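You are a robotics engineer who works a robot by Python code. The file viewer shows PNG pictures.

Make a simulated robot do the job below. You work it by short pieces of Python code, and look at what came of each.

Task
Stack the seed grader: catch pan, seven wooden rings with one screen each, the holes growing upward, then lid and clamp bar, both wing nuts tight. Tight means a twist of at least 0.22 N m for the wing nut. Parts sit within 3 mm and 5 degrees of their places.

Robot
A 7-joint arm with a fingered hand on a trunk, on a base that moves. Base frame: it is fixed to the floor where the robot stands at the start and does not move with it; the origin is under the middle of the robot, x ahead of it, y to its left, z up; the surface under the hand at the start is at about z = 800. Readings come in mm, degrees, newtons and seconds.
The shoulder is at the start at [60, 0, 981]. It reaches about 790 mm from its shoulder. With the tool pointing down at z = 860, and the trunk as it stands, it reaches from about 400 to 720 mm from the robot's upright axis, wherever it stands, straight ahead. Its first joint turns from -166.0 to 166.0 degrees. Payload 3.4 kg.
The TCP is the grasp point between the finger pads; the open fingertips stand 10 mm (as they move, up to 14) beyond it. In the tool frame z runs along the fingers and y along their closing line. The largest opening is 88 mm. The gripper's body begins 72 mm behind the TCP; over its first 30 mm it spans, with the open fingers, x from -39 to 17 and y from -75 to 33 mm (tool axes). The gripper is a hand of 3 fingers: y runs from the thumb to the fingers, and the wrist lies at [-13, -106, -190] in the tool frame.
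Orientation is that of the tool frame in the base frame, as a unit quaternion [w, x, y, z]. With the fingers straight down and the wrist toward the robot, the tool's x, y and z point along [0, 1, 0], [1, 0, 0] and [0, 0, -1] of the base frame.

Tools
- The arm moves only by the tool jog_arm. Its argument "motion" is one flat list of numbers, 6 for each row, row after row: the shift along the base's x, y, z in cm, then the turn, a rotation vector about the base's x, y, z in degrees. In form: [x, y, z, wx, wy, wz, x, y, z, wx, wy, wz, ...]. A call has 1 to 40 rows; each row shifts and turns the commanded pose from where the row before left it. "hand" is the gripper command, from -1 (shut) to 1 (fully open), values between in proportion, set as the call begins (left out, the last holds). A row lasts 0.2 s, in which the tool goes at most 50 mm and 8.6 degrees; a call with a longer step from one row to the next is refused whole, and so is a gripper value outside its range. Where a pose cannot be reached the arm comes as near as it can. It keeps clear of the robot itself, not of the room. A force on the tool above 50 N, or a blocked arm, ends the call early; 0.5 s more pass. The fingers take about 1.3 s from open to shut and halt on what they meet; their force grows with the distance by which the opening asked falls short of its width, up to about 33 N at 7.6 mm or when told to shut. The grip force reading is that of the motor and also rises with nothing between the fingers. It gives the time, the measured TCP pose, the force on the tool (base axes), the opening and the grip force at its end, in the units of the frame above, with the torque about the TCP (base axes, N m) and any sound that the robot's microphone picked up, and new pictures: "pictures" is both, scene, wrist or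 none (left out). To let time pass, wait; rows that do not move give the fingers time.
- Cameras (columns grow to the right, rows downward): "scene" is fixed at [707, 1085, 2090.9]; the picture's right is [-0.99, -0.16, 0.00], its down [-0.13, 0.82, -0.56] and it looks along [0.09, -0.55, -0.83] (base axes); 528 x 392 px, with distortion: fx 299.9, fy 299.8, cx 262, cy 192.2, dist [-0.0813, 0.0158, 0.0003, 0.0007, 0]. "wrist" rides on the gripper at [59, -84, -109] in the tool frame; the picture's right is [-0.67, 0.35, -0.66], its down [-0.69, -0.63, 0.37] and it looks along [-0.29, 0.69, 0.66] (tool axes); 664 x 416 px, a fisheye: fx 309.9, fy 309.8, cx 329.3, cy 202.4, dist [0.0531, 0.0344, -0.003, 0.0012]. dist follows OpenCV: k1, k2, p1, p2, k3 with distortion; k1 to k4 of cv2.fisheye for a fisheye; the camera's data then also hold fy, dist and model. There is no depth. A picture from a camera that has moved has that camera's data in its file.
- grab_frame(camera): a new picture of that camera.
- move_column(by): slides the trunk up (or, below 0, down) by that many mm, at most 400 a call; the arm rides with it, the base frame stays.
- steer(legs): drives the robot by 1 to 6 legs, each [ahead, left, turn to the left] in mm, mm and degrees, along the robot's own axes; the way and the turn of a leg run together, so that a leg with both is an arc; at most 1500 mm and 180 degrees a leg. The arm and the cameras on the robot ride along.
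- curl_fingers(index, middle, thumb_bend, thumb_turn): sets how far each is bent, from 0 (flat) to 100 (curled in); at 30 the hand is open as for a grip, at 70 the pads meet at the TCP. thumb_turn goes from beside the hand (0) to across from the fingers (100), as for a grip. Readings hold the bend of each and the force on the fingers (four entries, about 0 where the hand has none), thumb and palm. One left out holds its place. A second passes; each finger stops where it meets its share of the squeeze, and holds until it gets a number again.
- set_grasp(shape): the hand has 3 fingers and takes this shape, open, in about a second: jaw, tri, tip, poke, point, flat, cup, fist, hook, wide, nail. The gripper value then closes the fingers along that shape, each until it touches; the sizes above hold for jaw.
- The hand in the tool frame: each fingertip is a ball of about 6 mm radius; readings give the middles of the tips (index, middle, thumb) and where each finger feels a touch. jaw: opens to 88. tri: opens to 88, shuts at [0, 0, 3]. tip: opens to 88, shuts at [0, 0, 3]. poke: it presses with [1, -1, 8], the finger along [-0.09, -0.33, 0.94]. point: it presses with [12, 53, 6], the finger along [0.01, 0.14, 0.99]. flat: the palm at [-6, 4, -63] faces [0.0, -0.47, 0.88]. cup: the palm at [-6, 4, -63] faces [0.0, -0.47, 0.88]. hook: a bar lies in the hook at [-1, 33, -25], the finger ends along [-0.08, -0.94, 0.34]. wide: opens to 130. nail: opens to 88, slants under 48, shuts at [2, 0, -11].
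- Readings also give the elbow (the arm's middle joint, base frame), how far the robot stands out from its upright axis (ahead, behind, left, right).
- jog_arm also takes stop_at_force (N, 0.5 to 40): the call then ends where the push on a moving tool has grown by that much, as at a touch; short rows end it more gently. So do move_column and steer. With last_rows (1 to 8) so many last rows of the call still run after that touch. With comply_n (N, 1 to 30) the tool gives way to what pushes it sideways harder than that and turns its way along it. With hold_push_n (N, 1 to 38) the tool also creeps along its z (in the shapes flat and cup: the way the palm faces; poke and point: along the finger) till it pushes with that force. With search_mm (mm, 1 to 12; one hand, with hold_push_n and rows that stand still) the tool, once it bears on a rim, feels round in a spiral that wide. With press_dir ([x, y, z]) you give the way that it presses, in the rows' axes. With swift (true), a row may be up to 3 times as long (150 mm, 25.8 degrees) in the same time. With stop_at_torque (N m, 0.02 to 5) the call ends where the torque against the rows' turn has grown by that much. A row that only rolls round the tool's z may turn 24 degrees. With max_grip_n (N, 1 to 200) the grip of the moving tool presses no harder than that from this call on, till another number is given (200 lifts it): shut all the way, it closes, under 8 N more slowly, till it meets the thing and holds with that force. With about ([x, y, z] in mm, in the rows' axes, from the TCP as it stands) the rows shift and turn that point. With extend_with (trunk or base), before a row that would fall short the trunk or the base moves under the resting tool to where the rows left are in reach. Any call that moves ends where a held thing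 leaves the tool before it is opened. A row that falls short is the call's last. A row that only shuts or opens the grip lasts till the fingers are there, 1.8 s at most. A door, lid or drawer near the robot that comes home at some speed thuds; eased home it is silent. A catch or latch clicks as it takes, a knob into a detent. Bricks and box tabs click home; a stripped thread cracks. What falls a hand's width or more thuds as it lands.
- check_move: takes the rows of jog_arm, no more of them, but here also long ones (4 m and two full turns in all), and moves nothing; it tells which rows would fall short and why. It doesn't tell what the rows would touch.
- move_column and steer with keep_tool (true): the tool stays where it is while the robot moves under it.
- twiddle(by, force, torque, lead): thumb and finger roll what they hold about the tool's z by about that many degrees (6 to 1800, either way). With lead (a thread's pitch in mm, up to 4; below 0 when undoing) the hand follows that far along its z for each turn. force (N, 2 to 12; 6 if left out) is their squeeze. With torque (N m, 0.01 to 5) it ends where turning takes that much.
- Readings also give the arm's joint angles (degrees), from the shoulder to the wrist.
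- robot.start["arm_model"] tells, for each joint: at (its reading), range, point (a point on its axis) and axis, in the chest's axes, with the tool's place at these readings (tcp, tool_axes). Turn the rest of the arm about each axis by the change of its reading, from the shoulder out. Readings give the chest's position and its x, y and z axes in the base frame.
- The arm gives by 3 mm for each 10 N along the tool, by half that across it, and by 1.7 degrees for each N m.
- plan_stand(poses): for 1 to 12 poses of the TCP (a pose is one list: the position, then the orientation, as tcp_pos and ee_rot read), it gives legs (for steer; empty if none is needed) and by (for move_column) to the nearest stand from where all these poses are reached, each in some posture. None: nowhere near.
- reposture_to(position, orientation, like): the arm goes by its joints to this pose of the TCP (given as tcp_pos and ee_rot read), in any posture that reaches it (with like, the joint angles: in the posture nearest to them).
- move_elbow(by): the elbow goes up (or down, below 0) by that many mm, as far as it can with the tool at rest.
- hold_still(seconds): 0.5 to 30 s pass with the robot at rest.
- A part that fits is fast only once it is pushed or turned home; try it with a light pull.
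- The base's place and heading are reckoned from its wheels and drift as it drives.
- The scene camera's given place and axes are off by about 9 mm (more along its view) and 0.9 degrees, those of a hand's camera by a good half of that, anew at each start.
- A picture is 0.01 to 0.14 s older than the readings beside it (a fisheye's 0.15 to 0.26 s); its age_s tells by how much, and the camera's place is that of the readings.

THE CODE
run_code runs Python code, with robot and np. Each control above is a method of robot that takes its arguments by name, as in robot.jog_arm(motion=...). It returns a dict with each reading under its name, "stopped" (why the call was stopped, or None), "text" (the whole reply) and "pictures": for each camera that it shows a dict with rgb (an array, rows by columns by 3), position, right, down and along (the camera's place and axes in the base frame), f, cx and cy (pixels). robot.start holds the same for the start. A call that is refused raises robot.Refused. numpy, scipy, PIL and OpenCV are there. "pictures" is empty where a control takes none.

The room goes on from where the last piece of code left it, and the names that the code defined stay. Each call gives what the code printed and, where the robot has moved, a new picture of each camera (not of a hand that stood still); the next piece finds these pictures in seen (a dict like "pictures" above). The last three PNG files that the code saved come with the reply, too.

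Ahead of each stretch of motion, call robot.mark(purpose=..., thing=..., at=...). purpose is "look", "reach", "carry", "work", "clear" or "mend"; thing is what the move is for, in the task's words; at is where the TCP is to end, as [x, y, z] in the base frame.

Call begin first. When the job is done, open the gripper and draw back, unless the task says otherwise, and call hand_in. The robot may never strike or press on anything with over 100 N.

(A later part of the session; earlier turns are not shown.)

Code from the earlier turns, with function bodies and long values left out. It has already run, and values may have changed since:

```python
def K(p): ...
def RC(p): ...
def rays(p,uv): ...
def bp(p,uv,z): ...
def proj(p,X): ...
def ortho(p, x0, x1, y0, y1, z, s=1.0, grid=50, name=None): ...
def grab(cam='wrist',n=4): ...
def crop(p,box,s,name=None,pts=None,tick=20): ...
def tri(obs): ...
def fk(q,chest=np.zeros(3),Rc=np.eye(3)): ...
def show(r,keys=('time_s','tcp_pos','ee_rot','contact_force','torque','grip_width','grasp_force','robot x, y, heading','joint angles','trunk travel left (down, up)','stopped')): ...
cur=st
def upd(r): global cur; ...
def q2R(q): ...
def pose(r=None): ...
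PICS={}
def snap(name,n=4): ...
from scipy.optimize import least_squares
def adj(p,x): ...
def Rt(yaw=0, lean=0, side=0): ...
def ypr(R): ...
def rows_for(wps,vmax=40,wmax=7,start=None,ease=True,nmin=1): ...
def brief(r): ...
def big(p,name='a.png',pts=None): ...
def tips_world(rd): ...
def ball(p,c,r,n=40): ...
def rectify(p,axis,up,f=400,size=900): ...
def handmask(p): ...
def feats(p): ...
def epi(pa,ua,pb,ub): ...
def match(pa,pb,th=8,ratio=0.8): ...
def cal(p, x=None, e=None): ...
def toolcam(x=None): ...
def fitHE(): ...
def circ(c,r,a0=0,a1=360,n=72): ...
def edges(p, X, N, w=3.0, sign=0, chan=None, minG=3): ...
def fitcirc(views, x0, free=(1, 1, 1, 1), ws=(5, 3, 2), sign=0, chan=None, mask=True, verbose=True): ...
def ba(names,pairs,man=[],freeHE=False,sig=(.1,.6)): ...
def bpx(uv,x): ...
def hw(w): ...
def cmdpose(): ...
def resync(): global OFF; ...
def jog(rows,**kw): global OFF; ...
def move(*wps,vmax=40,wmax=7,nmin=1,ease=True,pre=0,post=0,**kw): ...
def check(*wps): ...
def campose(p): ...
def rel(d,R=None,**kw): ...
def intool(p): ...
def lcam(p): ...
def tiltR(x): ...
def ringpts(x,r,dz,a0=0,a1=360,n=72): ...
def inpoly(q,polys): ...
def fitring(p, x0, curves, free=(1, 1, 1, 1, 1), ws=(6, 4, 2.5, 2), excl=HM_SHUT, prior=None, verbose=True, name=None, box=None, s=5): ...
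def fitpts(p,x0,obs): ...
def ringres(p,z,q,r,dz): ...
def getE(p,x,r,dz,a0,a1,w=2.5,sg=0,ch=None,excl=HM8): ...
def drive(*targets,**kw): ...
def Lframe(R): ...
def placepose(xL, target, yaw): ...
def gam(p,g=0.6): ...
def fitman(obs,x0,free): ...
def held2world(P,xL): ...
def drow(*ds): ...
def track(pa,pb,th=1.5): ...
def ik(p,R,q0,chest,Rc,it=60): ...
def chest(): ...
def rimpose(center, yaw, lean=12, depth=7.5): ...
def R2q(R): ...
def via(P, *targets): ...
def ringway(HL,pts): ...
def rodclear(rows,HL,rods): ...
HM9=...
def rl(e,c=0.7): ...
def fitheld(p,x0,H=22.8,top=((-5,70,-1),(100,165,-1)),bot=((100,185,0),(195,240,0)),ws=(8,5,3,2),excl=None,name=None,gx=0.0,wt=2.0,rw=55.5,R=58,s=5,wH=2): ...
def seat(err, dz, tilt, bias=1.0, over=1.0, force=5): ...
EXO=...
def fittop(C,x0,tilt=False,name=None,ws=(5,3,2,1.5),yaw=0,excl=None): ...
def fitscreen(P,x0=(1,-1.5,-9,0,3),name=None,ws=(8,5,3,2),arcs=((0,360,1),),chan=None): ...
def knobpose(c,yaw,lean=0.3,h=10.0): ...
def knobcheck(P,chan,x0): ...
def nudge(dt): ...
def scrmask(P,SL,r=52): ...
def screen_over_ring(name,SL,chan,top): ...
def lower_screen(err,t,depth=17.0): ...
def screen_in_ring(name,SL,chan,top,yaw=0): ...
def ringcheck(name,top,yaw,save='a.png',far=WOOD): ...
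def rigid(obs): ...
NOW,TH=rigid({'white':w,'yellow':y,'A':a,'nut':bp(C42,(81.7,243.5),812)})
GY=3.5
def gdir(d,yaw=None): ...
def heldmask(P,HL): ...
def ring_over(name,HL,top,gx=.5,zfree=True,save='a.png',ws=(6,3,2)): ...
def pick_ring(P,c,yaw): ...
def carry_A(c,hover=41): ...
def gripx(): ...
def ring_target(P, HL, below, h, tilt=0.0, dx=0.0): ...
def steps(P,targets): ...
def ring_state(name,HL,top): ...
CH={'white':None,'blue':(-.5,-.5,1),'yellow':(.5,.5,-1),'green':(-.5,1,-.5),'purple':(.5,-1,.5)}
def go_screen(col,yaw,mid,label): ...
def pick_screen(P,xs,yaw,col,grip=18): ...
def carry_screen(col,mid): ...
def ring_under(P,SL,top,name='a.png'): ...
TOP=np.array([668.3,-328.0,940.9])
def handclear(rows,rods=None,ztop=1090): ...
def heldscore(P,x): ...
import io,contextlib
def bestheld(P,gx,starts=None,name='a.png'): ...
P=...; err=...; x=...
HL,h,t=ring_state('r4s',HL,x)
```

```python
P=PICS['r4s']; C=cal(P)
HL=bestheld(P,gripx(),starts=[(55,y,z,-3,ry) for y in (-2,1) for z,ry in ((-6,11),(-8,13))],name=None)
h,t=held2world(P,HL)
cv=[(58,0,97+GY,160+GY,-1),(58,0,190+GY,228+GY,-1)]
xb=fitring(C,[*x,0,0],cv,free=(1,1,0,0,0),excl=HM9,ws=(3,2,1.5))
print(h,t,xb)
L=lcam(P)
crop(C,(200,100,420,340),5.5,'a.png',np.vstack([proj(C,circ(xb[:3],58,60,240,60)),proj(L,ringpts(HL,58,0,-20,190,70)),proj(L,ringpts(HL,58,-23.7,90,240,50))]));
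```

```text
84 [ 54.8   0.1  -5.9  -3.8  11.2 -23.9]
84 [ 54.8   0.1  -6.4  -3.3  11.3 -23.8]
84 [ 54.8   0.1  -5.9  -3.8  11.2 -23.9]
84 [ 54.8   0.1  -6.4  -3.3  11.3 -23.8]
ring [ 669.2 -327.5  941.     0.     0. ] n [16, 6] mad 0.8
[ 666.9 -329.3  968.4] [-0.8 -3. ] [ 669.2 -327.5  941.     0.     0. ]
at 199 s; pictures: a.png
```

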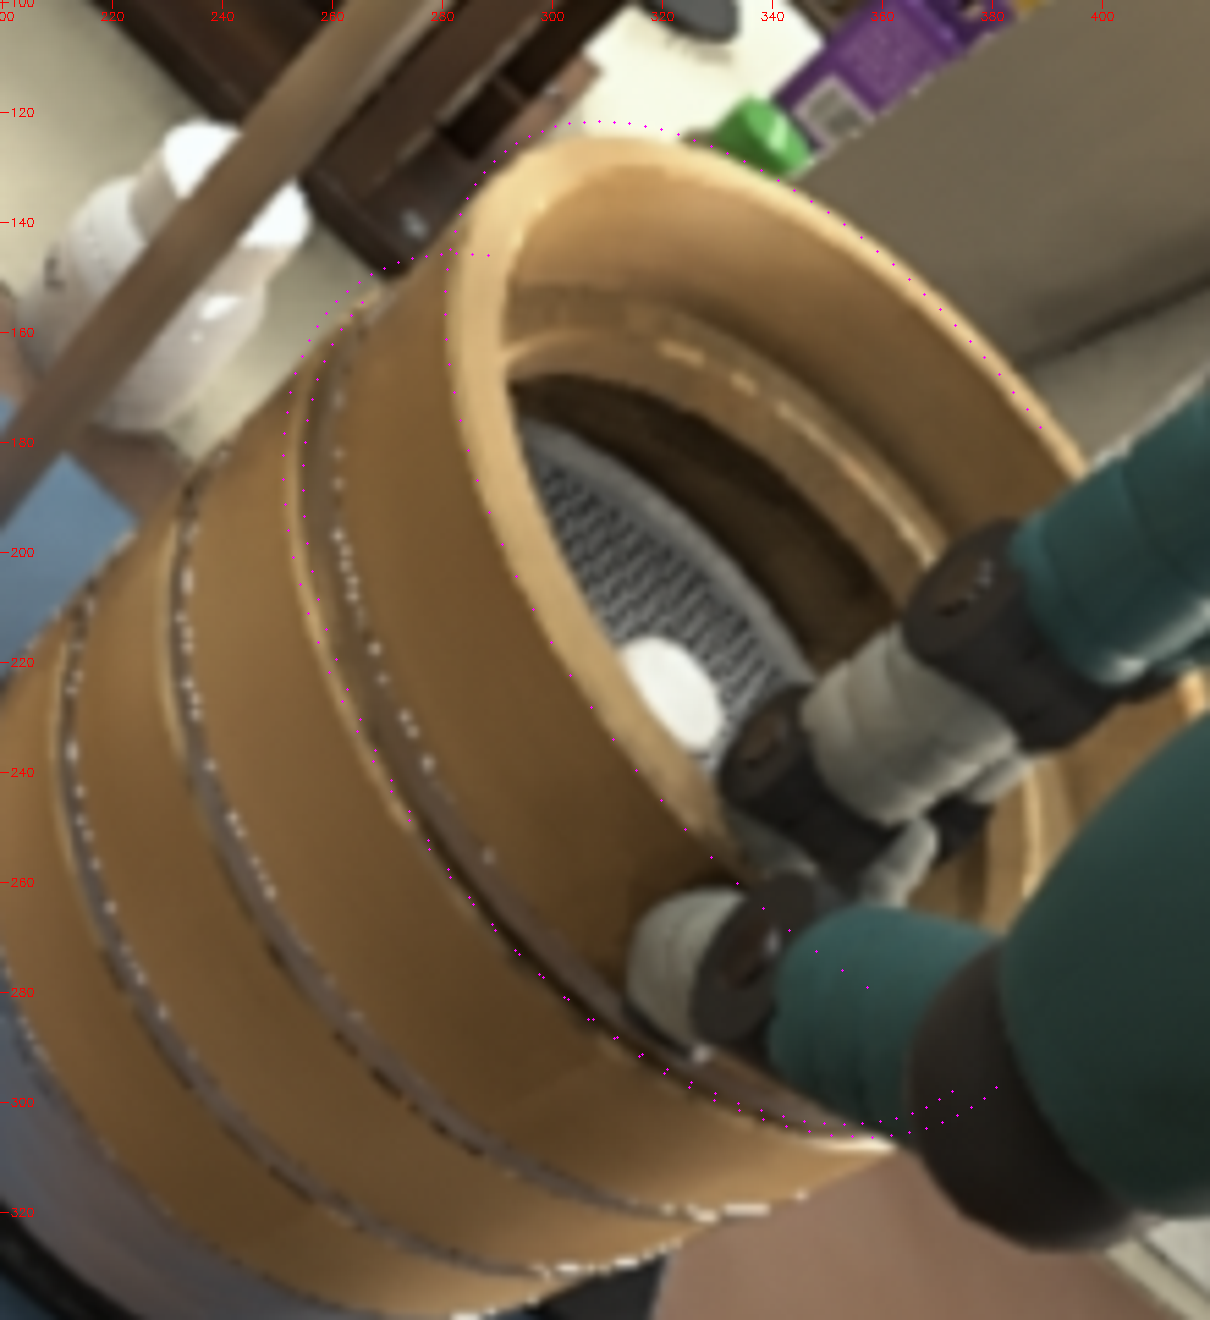

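```python
def fitrim(P,x0,gx,ws=(3,2,1.5),wt=1.0,name='a.png',H=22.8):
    L=lcam(P); x=np.array(x0[:5],float)
    arcs=[(58,-8,88,-1),(58,98,160,-1),(53,10,75,1),(53,100,160,1)]
    for w in ws:
        Q=[getE(L,x,r,0,a,b,w,sg,excl=HM9).reshape(-1,2) for r,a,b,sg in arcs]
        def f(y):
            g=y[:3]+tiltR(y)@[-55.5,0,-8]
            return np.r_[np.concatenate([rl(ringres(L,y,q,a[0],0)) for q,a in zip(Q,arcs) if len(q)]),wt*(g[0]-gx)]
        so=least_squares(f,x); x=so.x
    print('rim',x,[len(q) for q in Q],np.median(np.abs(so.fun)).round(2),'grip',x[:3]+tiltR(x)@[-55.5,0,-8])
    if name: crop(L,(220,100,430,340),5.5,name,np.vstack([proj(L,ringpts(x,58,0,-80,190,90)),proj(L,ringpts(x,53,0,-80,190,90)),proj(L,ringpts(x,58,-H,90,240,50))]))
    return np.r_[x,-H]
H2=fitrim(P,[55,-2,-6,-2,11],gripx()); print(held2world(P,H2))
H3=fitrim(P,[55,-3,-6,0,10],gripx(),name=None); print(held2world(P,H3))
```

```text
rim [55.1 -1.8 -5.2 -5.4 10.6] [30, 21, 26, 19] 0.51 grip [-0.9 -2.1 -2.8]
(array([ 667.2, -331.2,  969.1]), array([-2.3, -3.6]))
rim [55.2 -1.7 -4.8 -5.6 11.1] [30, 10, 26, 20] 0.35 grip [-0.8 -2.  -1.9]
(array([ 667.2, -331.1,  969.5]), array([-2.6, -3.1]))
at 199 s; pictures: a.png
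```

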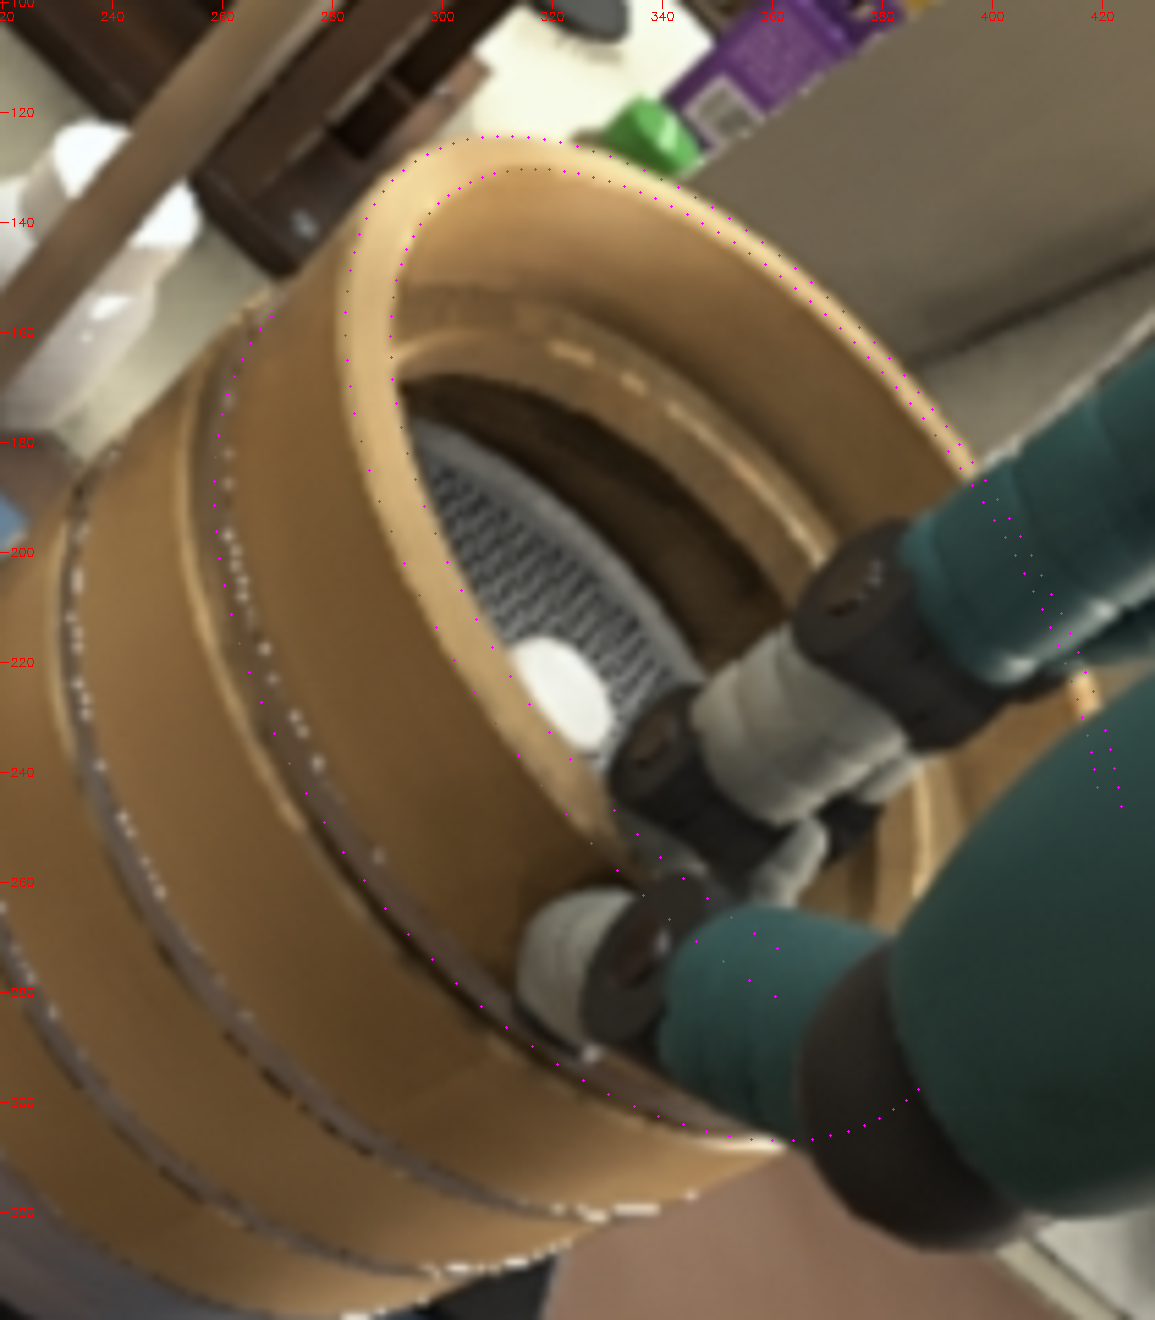

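```python
jog([[0,.15,.2,0,0,0],[0,.25,0,0,0,0],[0,0,-.1,0,0,0],[0,0,-.12,0,0,0]],stop_at_force=5)
P=snap('r4t',6); HL=fitrim(P,[55,-2,-7,-3,13],gripx(),ws=(5,3,2,1.5)); h,t=held2world(P,HL); print(h,t,h[2]-x[2]-23.7)
```

```text
t=200.5 p=[ 612.9 -328.5  960.2] ypl=[ 3.3 14.   2.8] F=[0.9, 0.8, 0.4] T=[-0.02, 0.03, 0.03] w=1.4 g=33.3 stop=None
   meas-cmd [-0.2  0.7  0.5] rot [0.  0.1 0.4] ff [22.6, 9.5, 0.0, 0.0, 30.7, 0.0] touch [[5.1, 0.6, 3.0], [-6.1, 1.6, -0.3], [1.9, -3.2, 1.9]]
rim [55.1 -5.4 -5.8 -2.9 10.5] [31, 19, 26, 16] 0.32 grip [-0.9 -5.5 -3.5]
[ 667.8 -330.8  966.4] [ 0.3 -3.5] 1.7618587674323187
at 201 s; pictures: scene, wrist, a.png
```

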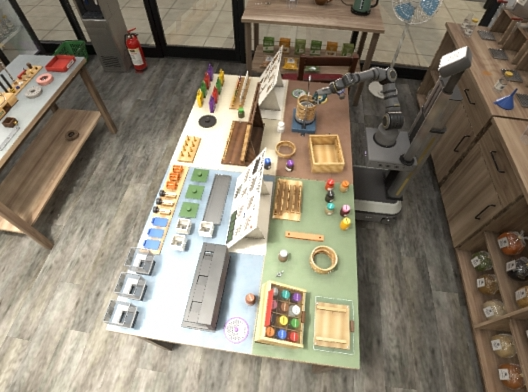

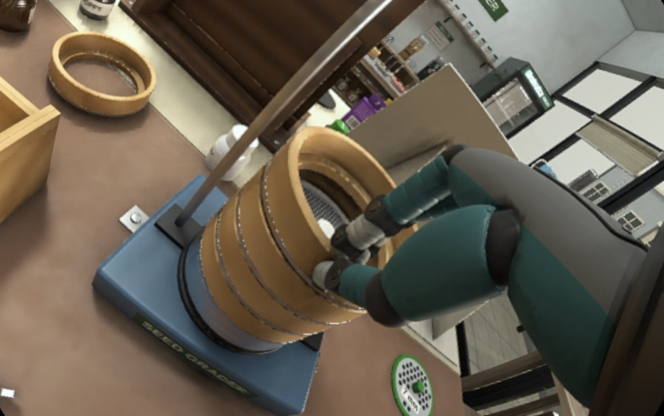

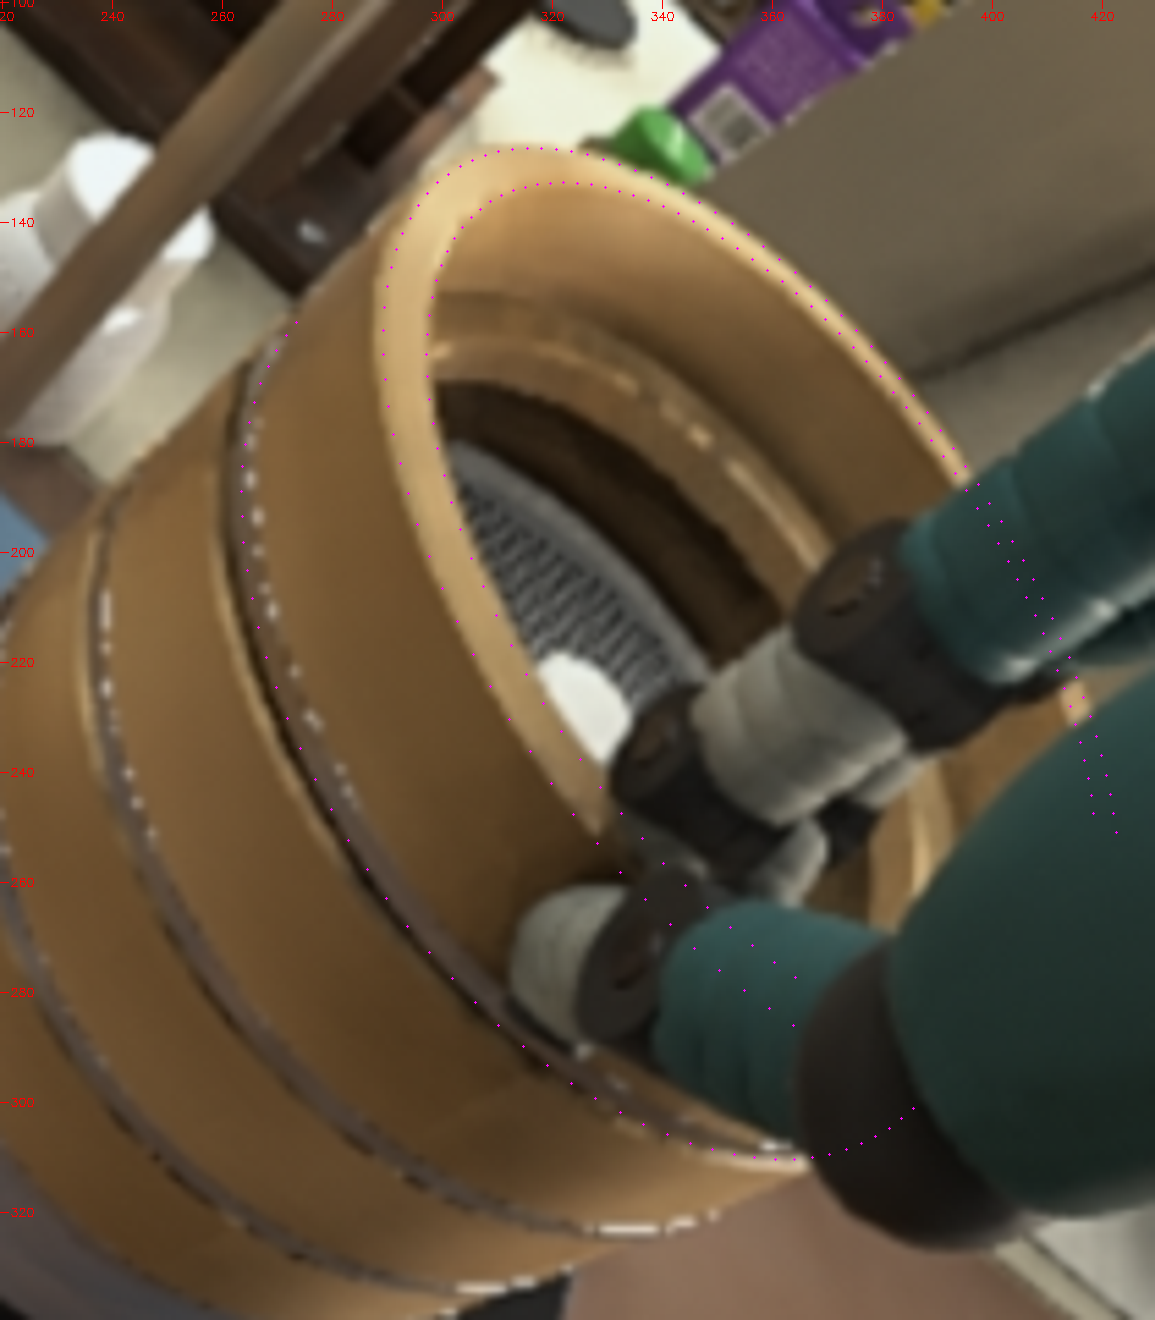

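```python
robot.mark(purpose='clear',thing='wooden ring 4',at=(cmdpose()[0]+[0,0,20]).tolist())
jog(np.vstack([np.zeros((2,6)),[[0,0,.3,0,0,0]]]),hand=hw(25))
P=snap('r4r',6); C=cal(P)
cv=[(58,0,-5,85,-1),(58,0,100,165,-1),(53,0,100,160,1)]
xr=fitring(C,[669,-328,964.7,0,0],cv,free=(1,1,1,1,1),excl=EXO,ws=(4,3,2),name='a.png',box=(220,100,430,340),prior=(np.array([669,-328,964.7,0,0]),np.array([2,2,2,5,5])))
```

```text
t=202.6 p=[ 613.1 -328.8  963.1] ypl=[ 3.3 14.1  2.7] F=[-0.1, 1.1, 0.4] T=[-0.01, -0.04, -0.01] w=24.1 g=0.0 stop=None
   meas-cmd [0.  0.4 0.4] rot [-0.   0.   0.4] ff [0.0, 0.1, 0.0, 0.0, 0.0, 0.0] touch None
ring [ 649.3 -329.5  976.1   -0.8    2.4] n [26, 26, 23] mad 0.24
at 203 s; pictures: scene, wrist, a.png
```

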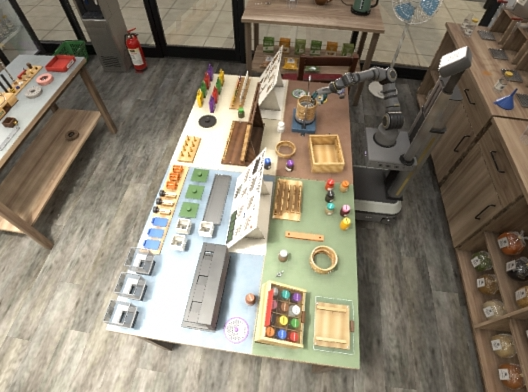

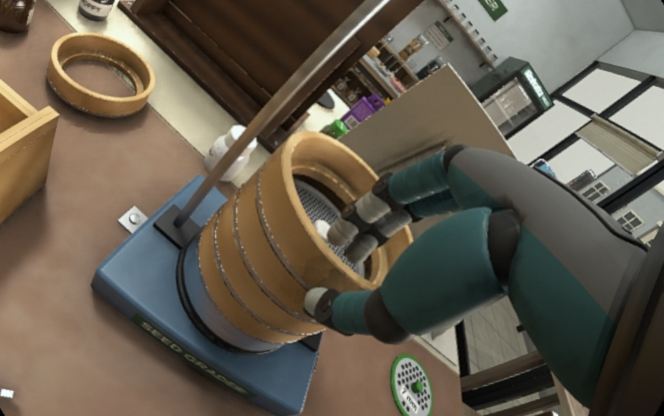

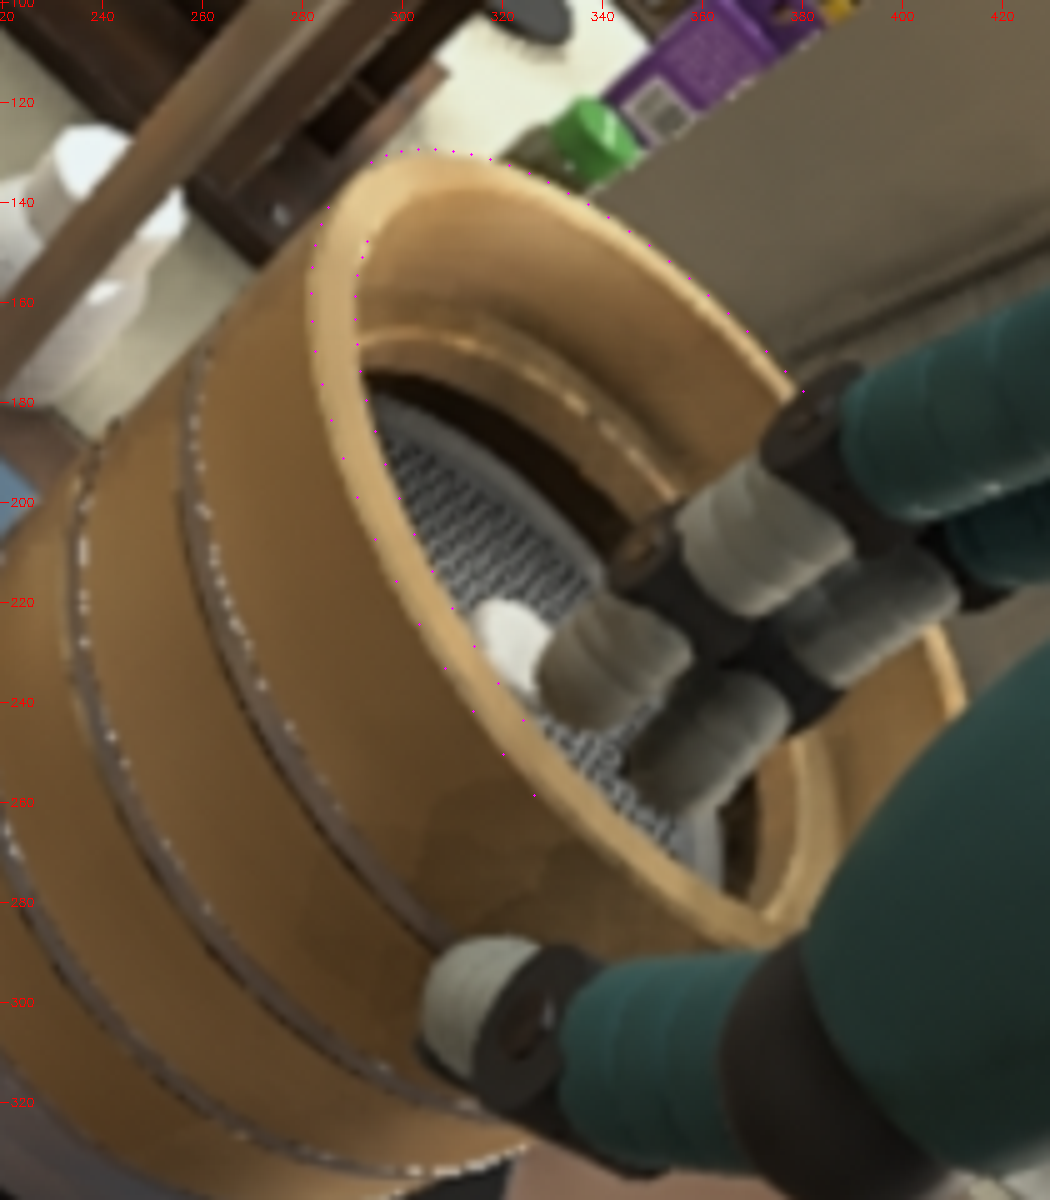

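```python
cv=[(58,0,-5,85,-1),(58,0,100,200,-1),(53,0,100,200,1),(58,0,-45,-30,-1)]
xr=fitring(C,[669,-328,964.7,0,0],cv,free=(1,1,1,0,0),excl=EXO,ws=(3,2),name='a.png',box=(220,100,430,340))
TOP=np.array([668.5,-328.0,964.6])
for yaw in (-15,-25,-35):
    gp,gR=knobpose([*NOW['blue'],803.4],yaw); p,R=cmdpose()
    print(yaw); check((p+[0,0,20],R),(p+gdir([-22,-8,32]),Rt(GY,8)),([545,-450,985],Rt(yaw*.4,5)),([495,-650,900],Rt(yaw,2)),(gp+[0,0,50],gR),gp)
S=grab('scene',4); crop(S,(260,50,400,150),8,'b.png');
```

```text
ring [ 668.9 -328.3  965.6    0.     0. ] n [27, 39, 26, 0] mad 0.53
-15
every row is in reach
fingertips at the last pose, as now bent (base frame): [[498.0, -717.0, 810.0], [494.0, -730.0, 811.0], [461.0, -712.0, 812.0]]
-25
every row is in reach
fingertips at the last pose, as now bent (base frame): [[498.0, -720.0, 810.0], [492.0, -732.0, 811.0], [462.0, -709.0, 812.0]]
-35
every row is in reach
fingertips at the last pose, as now bent (base frame): [[497.0, -723.0, 810.0], [489.0, -734.0, 811.0], [464.0, -706.0, 812.0]]
at 203 s; pictures: scene, wrist, a.png, b.png
```

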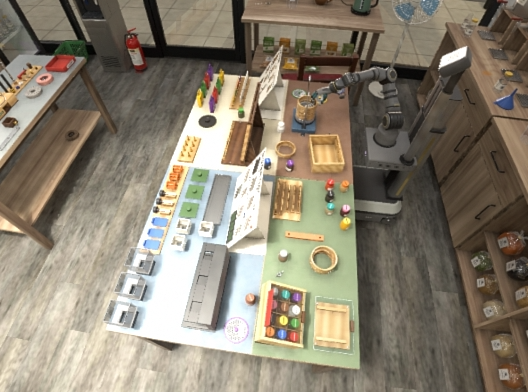

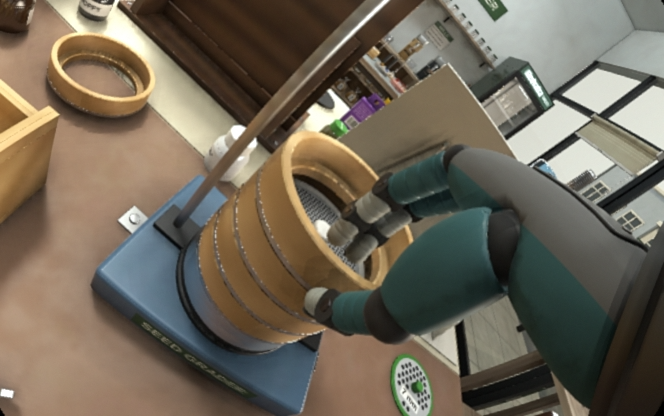

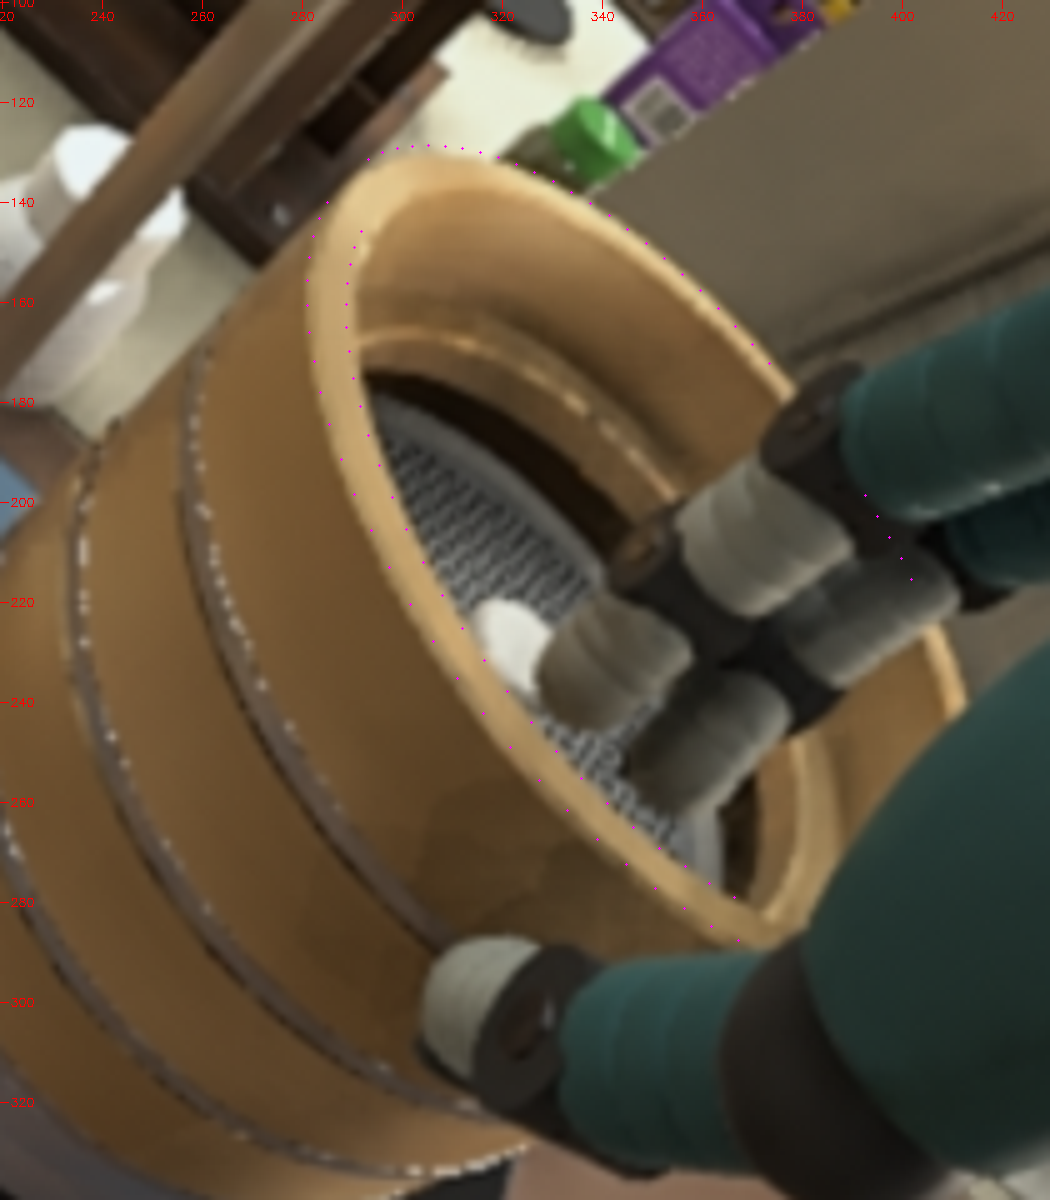

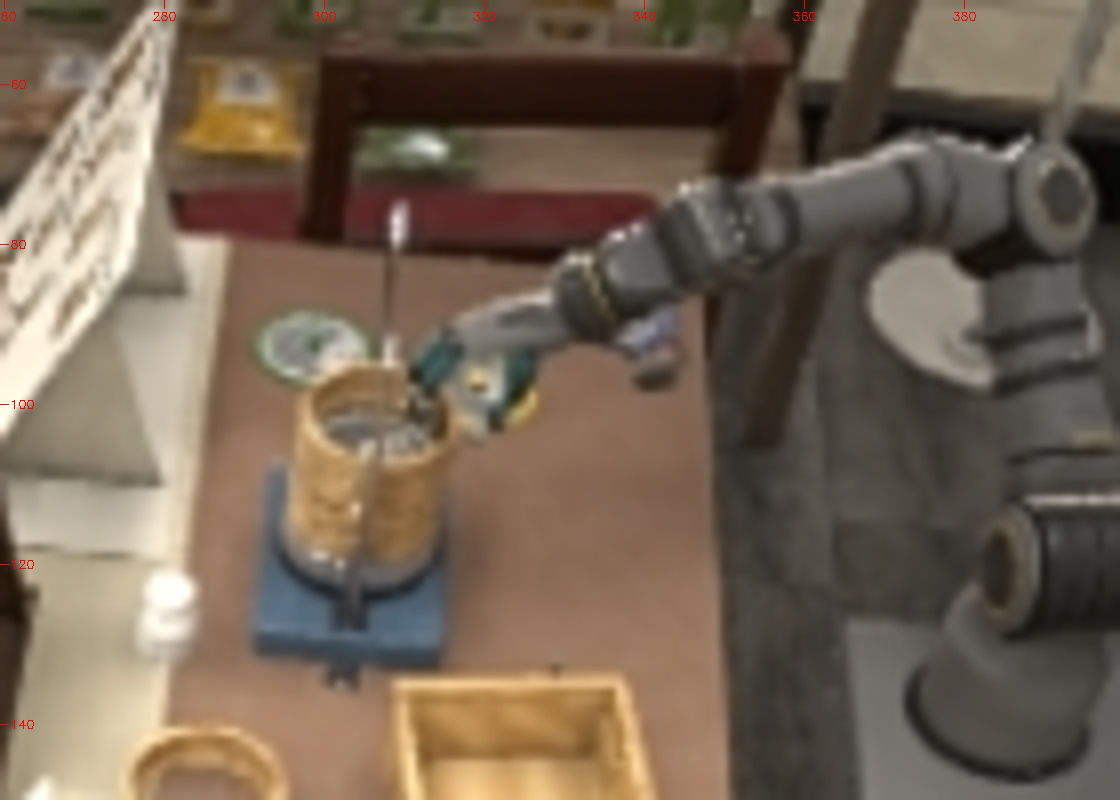

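```python
KT=np.array([-0.7,0.3,10.8])
def go_screen(col,yaw,mid,label):
    gp,gR=knobpose([*NOW[col],803.4],yaw)
    robot.mark(purpose='reach',thing=label,at=gp.tolist())
    p,R=cmdpose()
    wp=[(p+[0,0,17],R),(p+gdir([-22,-8,29]),Rt(GY,8))]+mid+[(gp+[0,0,50],gR),(gp+[0,0,22],gR)]
    r=check(*wp,gp); rows=rows_for(wp,42,start=cmdpose()); cl=handclear(rows); print('rod clearance',cl)
    if 'every row' not in r['text'] or cl<12: return None,None
    move(*wp,vmax=42); print(cur['joint angles'])
    P=snap('s_'+col,6); C=cal(P)
    x=fitring(C,[*NOW[col],803.4,0,0],[(44,0,0,360,1,CH[col])],free=(1,1,0,0,0),excl=EXO,ws=(8,5,3),verbose=False)
    x=fitring(C,x,[(44,0,0,360,1,CH[col])],free=(1,1,1,0,0),excl=EXO,ws=(3,2),name='a.png')
    return P,x
P,xs=go_screen('blue',-25,[([545,-450,970],Rt(-10,5)),([495,-650,895],Rt(-23,1))],'3 mm screen')
```

```text
every row is in reach
fingertips at the last pose, as now bent (base frame): [[498.0, -720.0, 810.0], [492.0, -732.0, 811.0], [462.0, -709.0, 812.0]]
rod clearance 50.0548965062352
t=206.0 p=[ 479.6 -716.5  838. ] ypl=[-25.1   0.2   0. ] F=[0.0, -0.8, -0.2] T=[-0.01, 0.04, 0.0] w=24.1 g=0.0 stop=None
   meas-cmd [-0.1  0.8  2.4] rot [ 0.1  0.1 -0.1] ff [0.0, 0.0, 0.0, 0.0, 0.0, 0.0] touch None
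[-64.2, -67.2, -80.4, 99.6, -76.1, 59.1, 17.2]
ring [ 476.4 -716.7  802.9    0.     0. ] n [124] mad 0.1
at 206 s; pictures: scene, wrist, a.png
```

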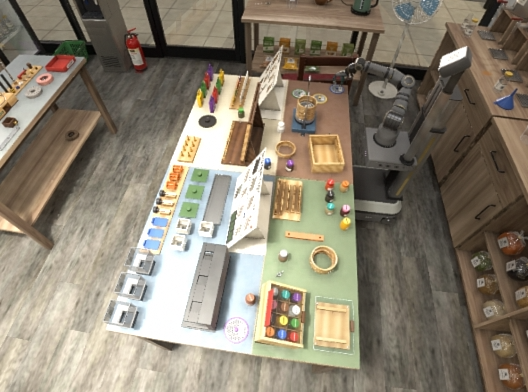

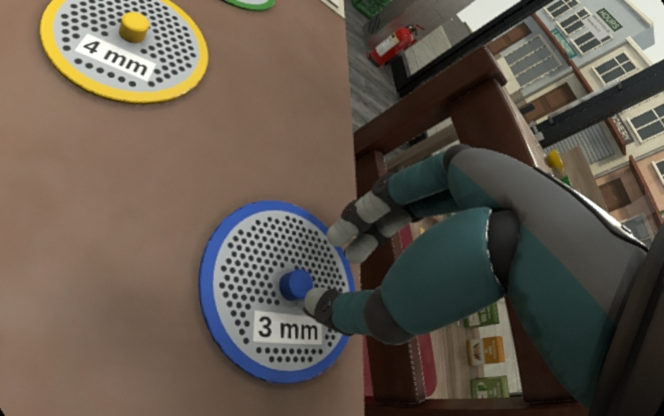

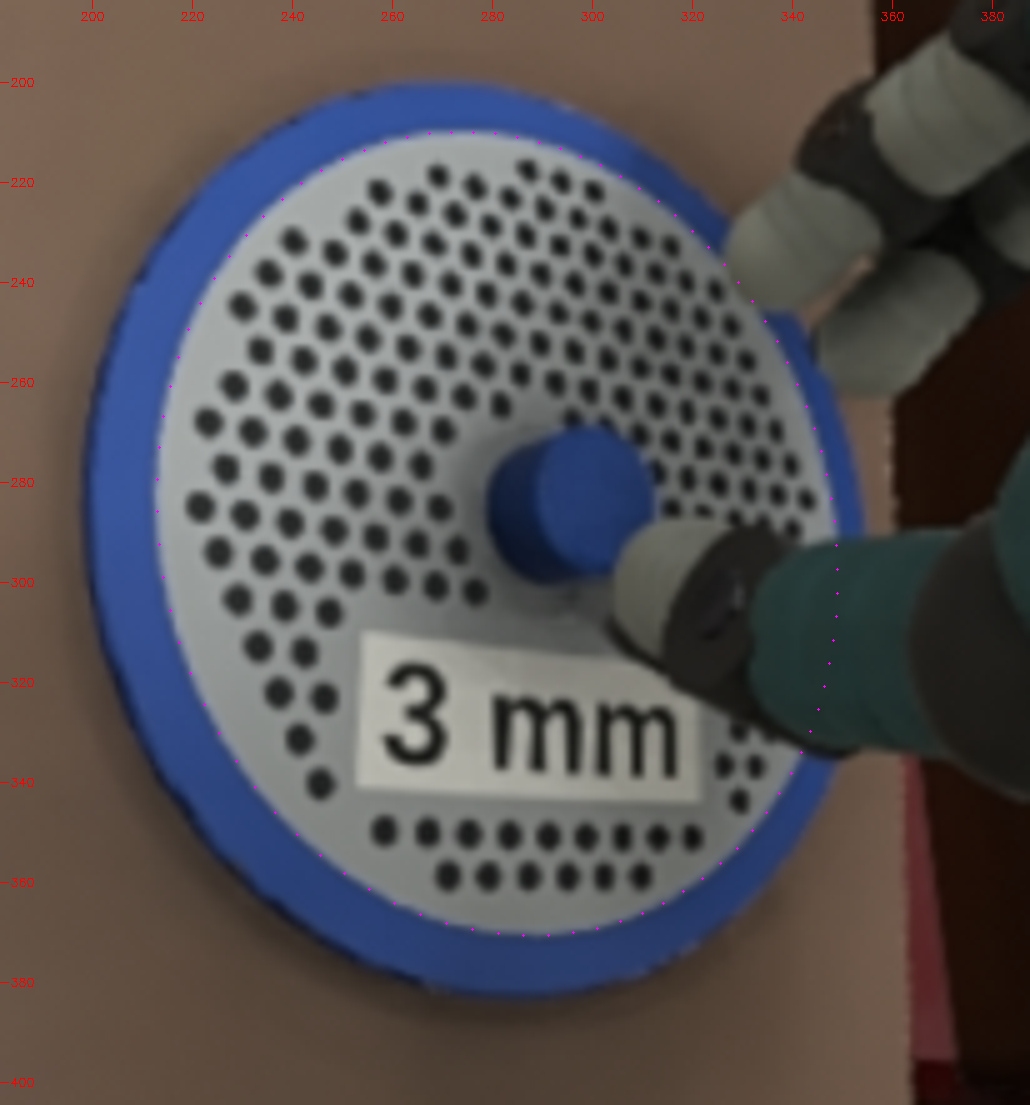

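```python
def pick_screen(P,xs,yaw,col,grip=18):
    R=Rt(yaw,0.3); gp=np.array(xs[:3])-R@(KT+[0,0,.3])
    move(*via(P,(gp+[0,0,8],R),gp),vmax=14)
    Q=snap('k_'+col,6); x,k=knobcheck(Q,CH[col],xs); d=k-KT
    if abs(d[0])>1.0 or abs(d[1])>2.0 or d[2]>1.0 or d[2]<-0.7 or cur['contact_force'][2]>3:
        if cur['contact_force'][2]>3: d[2]=min(d[2],-0.3*cur['contact_force'][2])
        nudge(d)
    jog([[0]*6]*2,hand=-1,max_grip_n=grip); ff=cur['finger forces']; print(cur['fingertips'])
    return min(ff[0],ff[1])>1.5 and ff[4]>10
ok=pick_screen(P,xs,-25,'blue'); print(ok)
Q=snap('g_blue',4); knobcheck(Q,CH['blue'],xs)
```

```text
t=207.2 p=[ 475.8 -715.7  812.8] ypl=[-25.1   0.3  -0. ] F=[0.4, -0.5, 2.3] T=[-0.01, 0.02, 0.02] w=24.1 g=0.0 stop=None
   meas-cmd [-0.1 -0.2  1. ] rot [-0.   0.1 -0.1] ff [1.0, 0.0, 0.0, 0.0, 0.9, 0.0] touch [[7.9, 18.9, 9.1], None, [3.2, -21.5, 10.0]]
screen [ 475.7 -716.4  803.2] in tool [0.2 0.8 9.9] [[5.0, 18.1, 3.8], [-8.6, 17.9, 3.0], [-0.1, -19.1, 2.3]]
t=208.1 p=[ 473.8 -715.5  814.2] ypl=[-25.1   0.2   0. ] F=[0.2, -0.6, 1.1] T=[-0.02, 0.01, 0.01] w=26.1 g=0.1 stop=None
   meas-cmd [-2.9 -0.6  1.5] rot [ 0.1  0.1 -0.1] ff [0.1, 0.1, 0.0, 0.0, 0.7, 0.0] touch [None, None, [3.3, -21.8, 10.2]]
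t=209.4 p=[ 474.1 -715.6  814.1] ypl=[-25.1   0.2   0. ] F=[1.4, 0.0, 0.5] T=[0.0, -0.02, 0.02] w=9.0 g=12.2 stop=None
   meas-cmd [-2.6 -0.7  1.4] rot [ 0.1  0.1 -0.1] ff [8.5, 4.1, 0.0, 0.0, 12.8, 0.0] touch [[4.0, 7.6, 4.1], [-7.8, 6.4, 3.2], [-0.3, -7.9, 2.0]]
[[6.0, 9.0, 2.9], [-9.4, 9.6, 3.0], [0.5, -11.6, 1.6]]
True
screen [ 474.5 -717.   804.2] in tool [-1.4 -1.1  9.3] [[6.0, 9.0, 2.9], [-9.4, 9.6, 3.0], [0.5, -11.6, 1.6]]
at 209 s; pictures: scene, wrist
```

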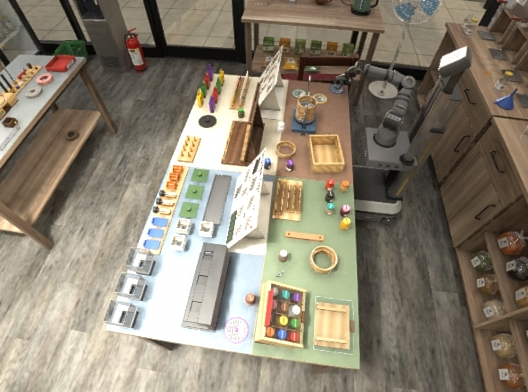

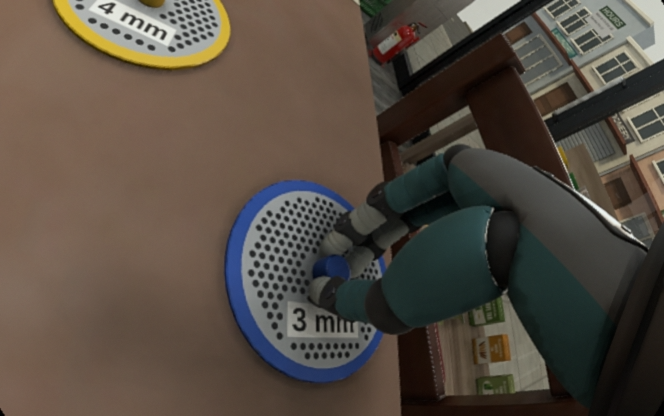

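```python
robot.mark(purpose='carry',thing='3 mm screen',at=[668,-328,958])
ok=carry_screen('blue',[([492,-600,895],-18)])
if ok:
    P=snap('b_over',6); SL=fitscreen(P,(0,-1,-9.5,0,1),chan=CH['blue'],ws=(6,3,2)); err,t,x=ring_under(P,SL,TOP)
```

```text
15 20.014743344480692
every row is in reach
fingertips at the last pose, as now bent (base frame): [[677.0, -319.0, 981.0], [678.0, -335.0, 981.0], [657.0, -326.0, 981.0]]
t=211.1 p=[ 493.2 -588.4  908.6] ypl=[-16.7   2.    0.1] F=[-0.5, 0.2, 0.0] T=[0.06, -0.01, 0.04] w=0.1 g=10.3 stop=stopped in row 7: the held thing left the tool; the commanded pose is now the measured one
   meas-cmd [-175.6 -262.2  -75. ] rot [  0.   -0.  -20.2] ff [0.0, 0.0, 0.1, 0.0, 0.0, 0.1] touch None
time_s: 211.1
tcp_pos: [493.2, -588.4, 908.6]
ee_rot: [0.014, 0.802, 0.597, 0.011]
contact_force: [-0.5, 0.2, 0.0]
torque: [0.06, -0.01, 0.04]
grip_width: 0.1
grasp_force: 10.3
shape: wide
bend: [70.0, 71.0, 70.0, 100.0]
finger forces: [0.0, 0.0, 0.1, 0.0, 0.0, 0.1]
fingertips: [[4.9, 5.1, 2.7], [-9.1, 3.1, 3.2], [-0.8, -4.9, 2.0]]
joint angles: [-62.2, -59.2, -64.9, 111.3, -68.1, 63.2, 26.0]
elbow: [81.5, -575.8, 1024.9]
joints allow a turn about the tool's z of: [140.0, -110.0]
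trunk travel left (down, up): [-355.0, 235.0]
robot x, y, heading: [81.9, -374.8, 3.3]
stands out: [434.0, 269.0, 278.0, 287.0]
chest position: [79.4, -371.1, 880.5]
chest axes: [[0.9985, 0.0542, 0.001], [-0.0542, 0.9985, 0.0007], [-0.0009, -0.0008, 1.0]]
stopped in row 7: the held thing left the tool; the commanded pose is now the measured one
[-62.2, -59.2, -64.9, 111.3, -68.1, 63.2, 26.0]
ring [-1.9  0.5 -6.8 -2.2  1.4] n [9] mad 0.35
Traceback (most recent call last):
  File "code106", line 4, in <module>
    P=snap('b_over',6); SL=fitscreen(P,(0,-1,-9.5,0,1),chan=CH['blue'],ws=(6,3,2)); err,t,x=ring_under(P,SL,TOP)
                                                                                            ~~~~~~~~~~^^^^^^^^^^
  File "code89", line 4, in ring_under
    x=fitring(C,[*top,0,0],cv,free=(1,1,0,0,0),excl=scrmask(P,SL)+HMK,ws=(6,4,2),verbose=False)
  File "code23", line 42, in fitring
    so=least_squares(f,x[fr],loss='cauchy',f_scale=.5); x[fr]=so.x
  File "code23", line 41, in f
    return np.concatenate(out)
           ~~~~~~~~~~~~~~^^^^^
ValueError: need at least one array to concatenate
at 211 s; pictures: scene, wrist
```

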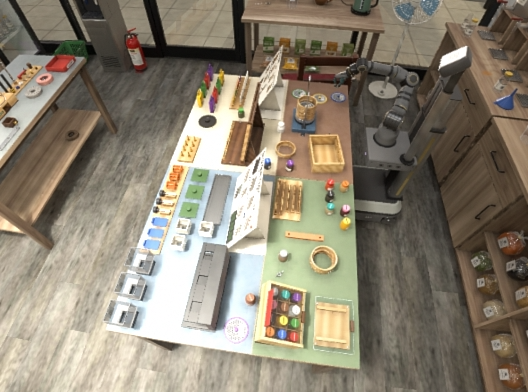

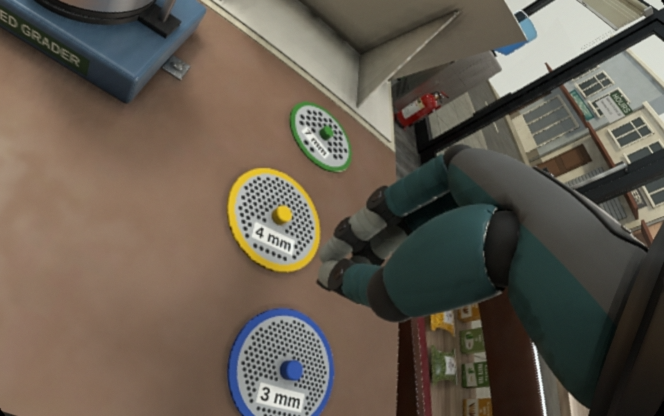

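```python
P=PICS['b_over']; C=cal(P)
b=bp(C,[[281,368]],803.4); print(b)
xs=fitring(C,[*np.ravel(b)[:2],803.4,0,0],[(44,0,0,360,1,CH['blue'])],free=(1,1,0,0,0),excl=EXO,ws=(10,6,3),verbose=False)
xs=fitring(C,xs,[(44,0,0,360,1,CH['blue'])],free=(1,1,0,0,0),excl=EXO,ws=(3,2),name='a.png')
xy=fitring(C,[*NOW['yellow'],803.4,0,0],[(44,0,0,360,1,CH['yellow'])],free=(1,1,0,0,0),excl=EXO,ws=(8,5,3,2))
xg=fitring(C,[*NOW['green'],803.4,0,0],[(44,0,0,360,1,CH['green'])],free=(1,1,0,0,0),excl=EXO,ws=(8,5,3,2))
crop(PICS['g_blue'],(290,200,400,330),9,'b.png'); crop(PICS['w_over'],(290,200,400,330),9,'c.png');
```

```text
[ 455.3 -638.5  803.4]
ring [ 453.3 -643.8  803.4    0.     0. ] n [80] mad 0.46
ring [ 577.2 -604.   803.4    0.     0. ] n [80] mad 0.54
ring [ 739.9 -599.8  803.4    0.     0. ] n [29] mad 0.5
at 211 s; pictures: a.png, b.png, c.png
```

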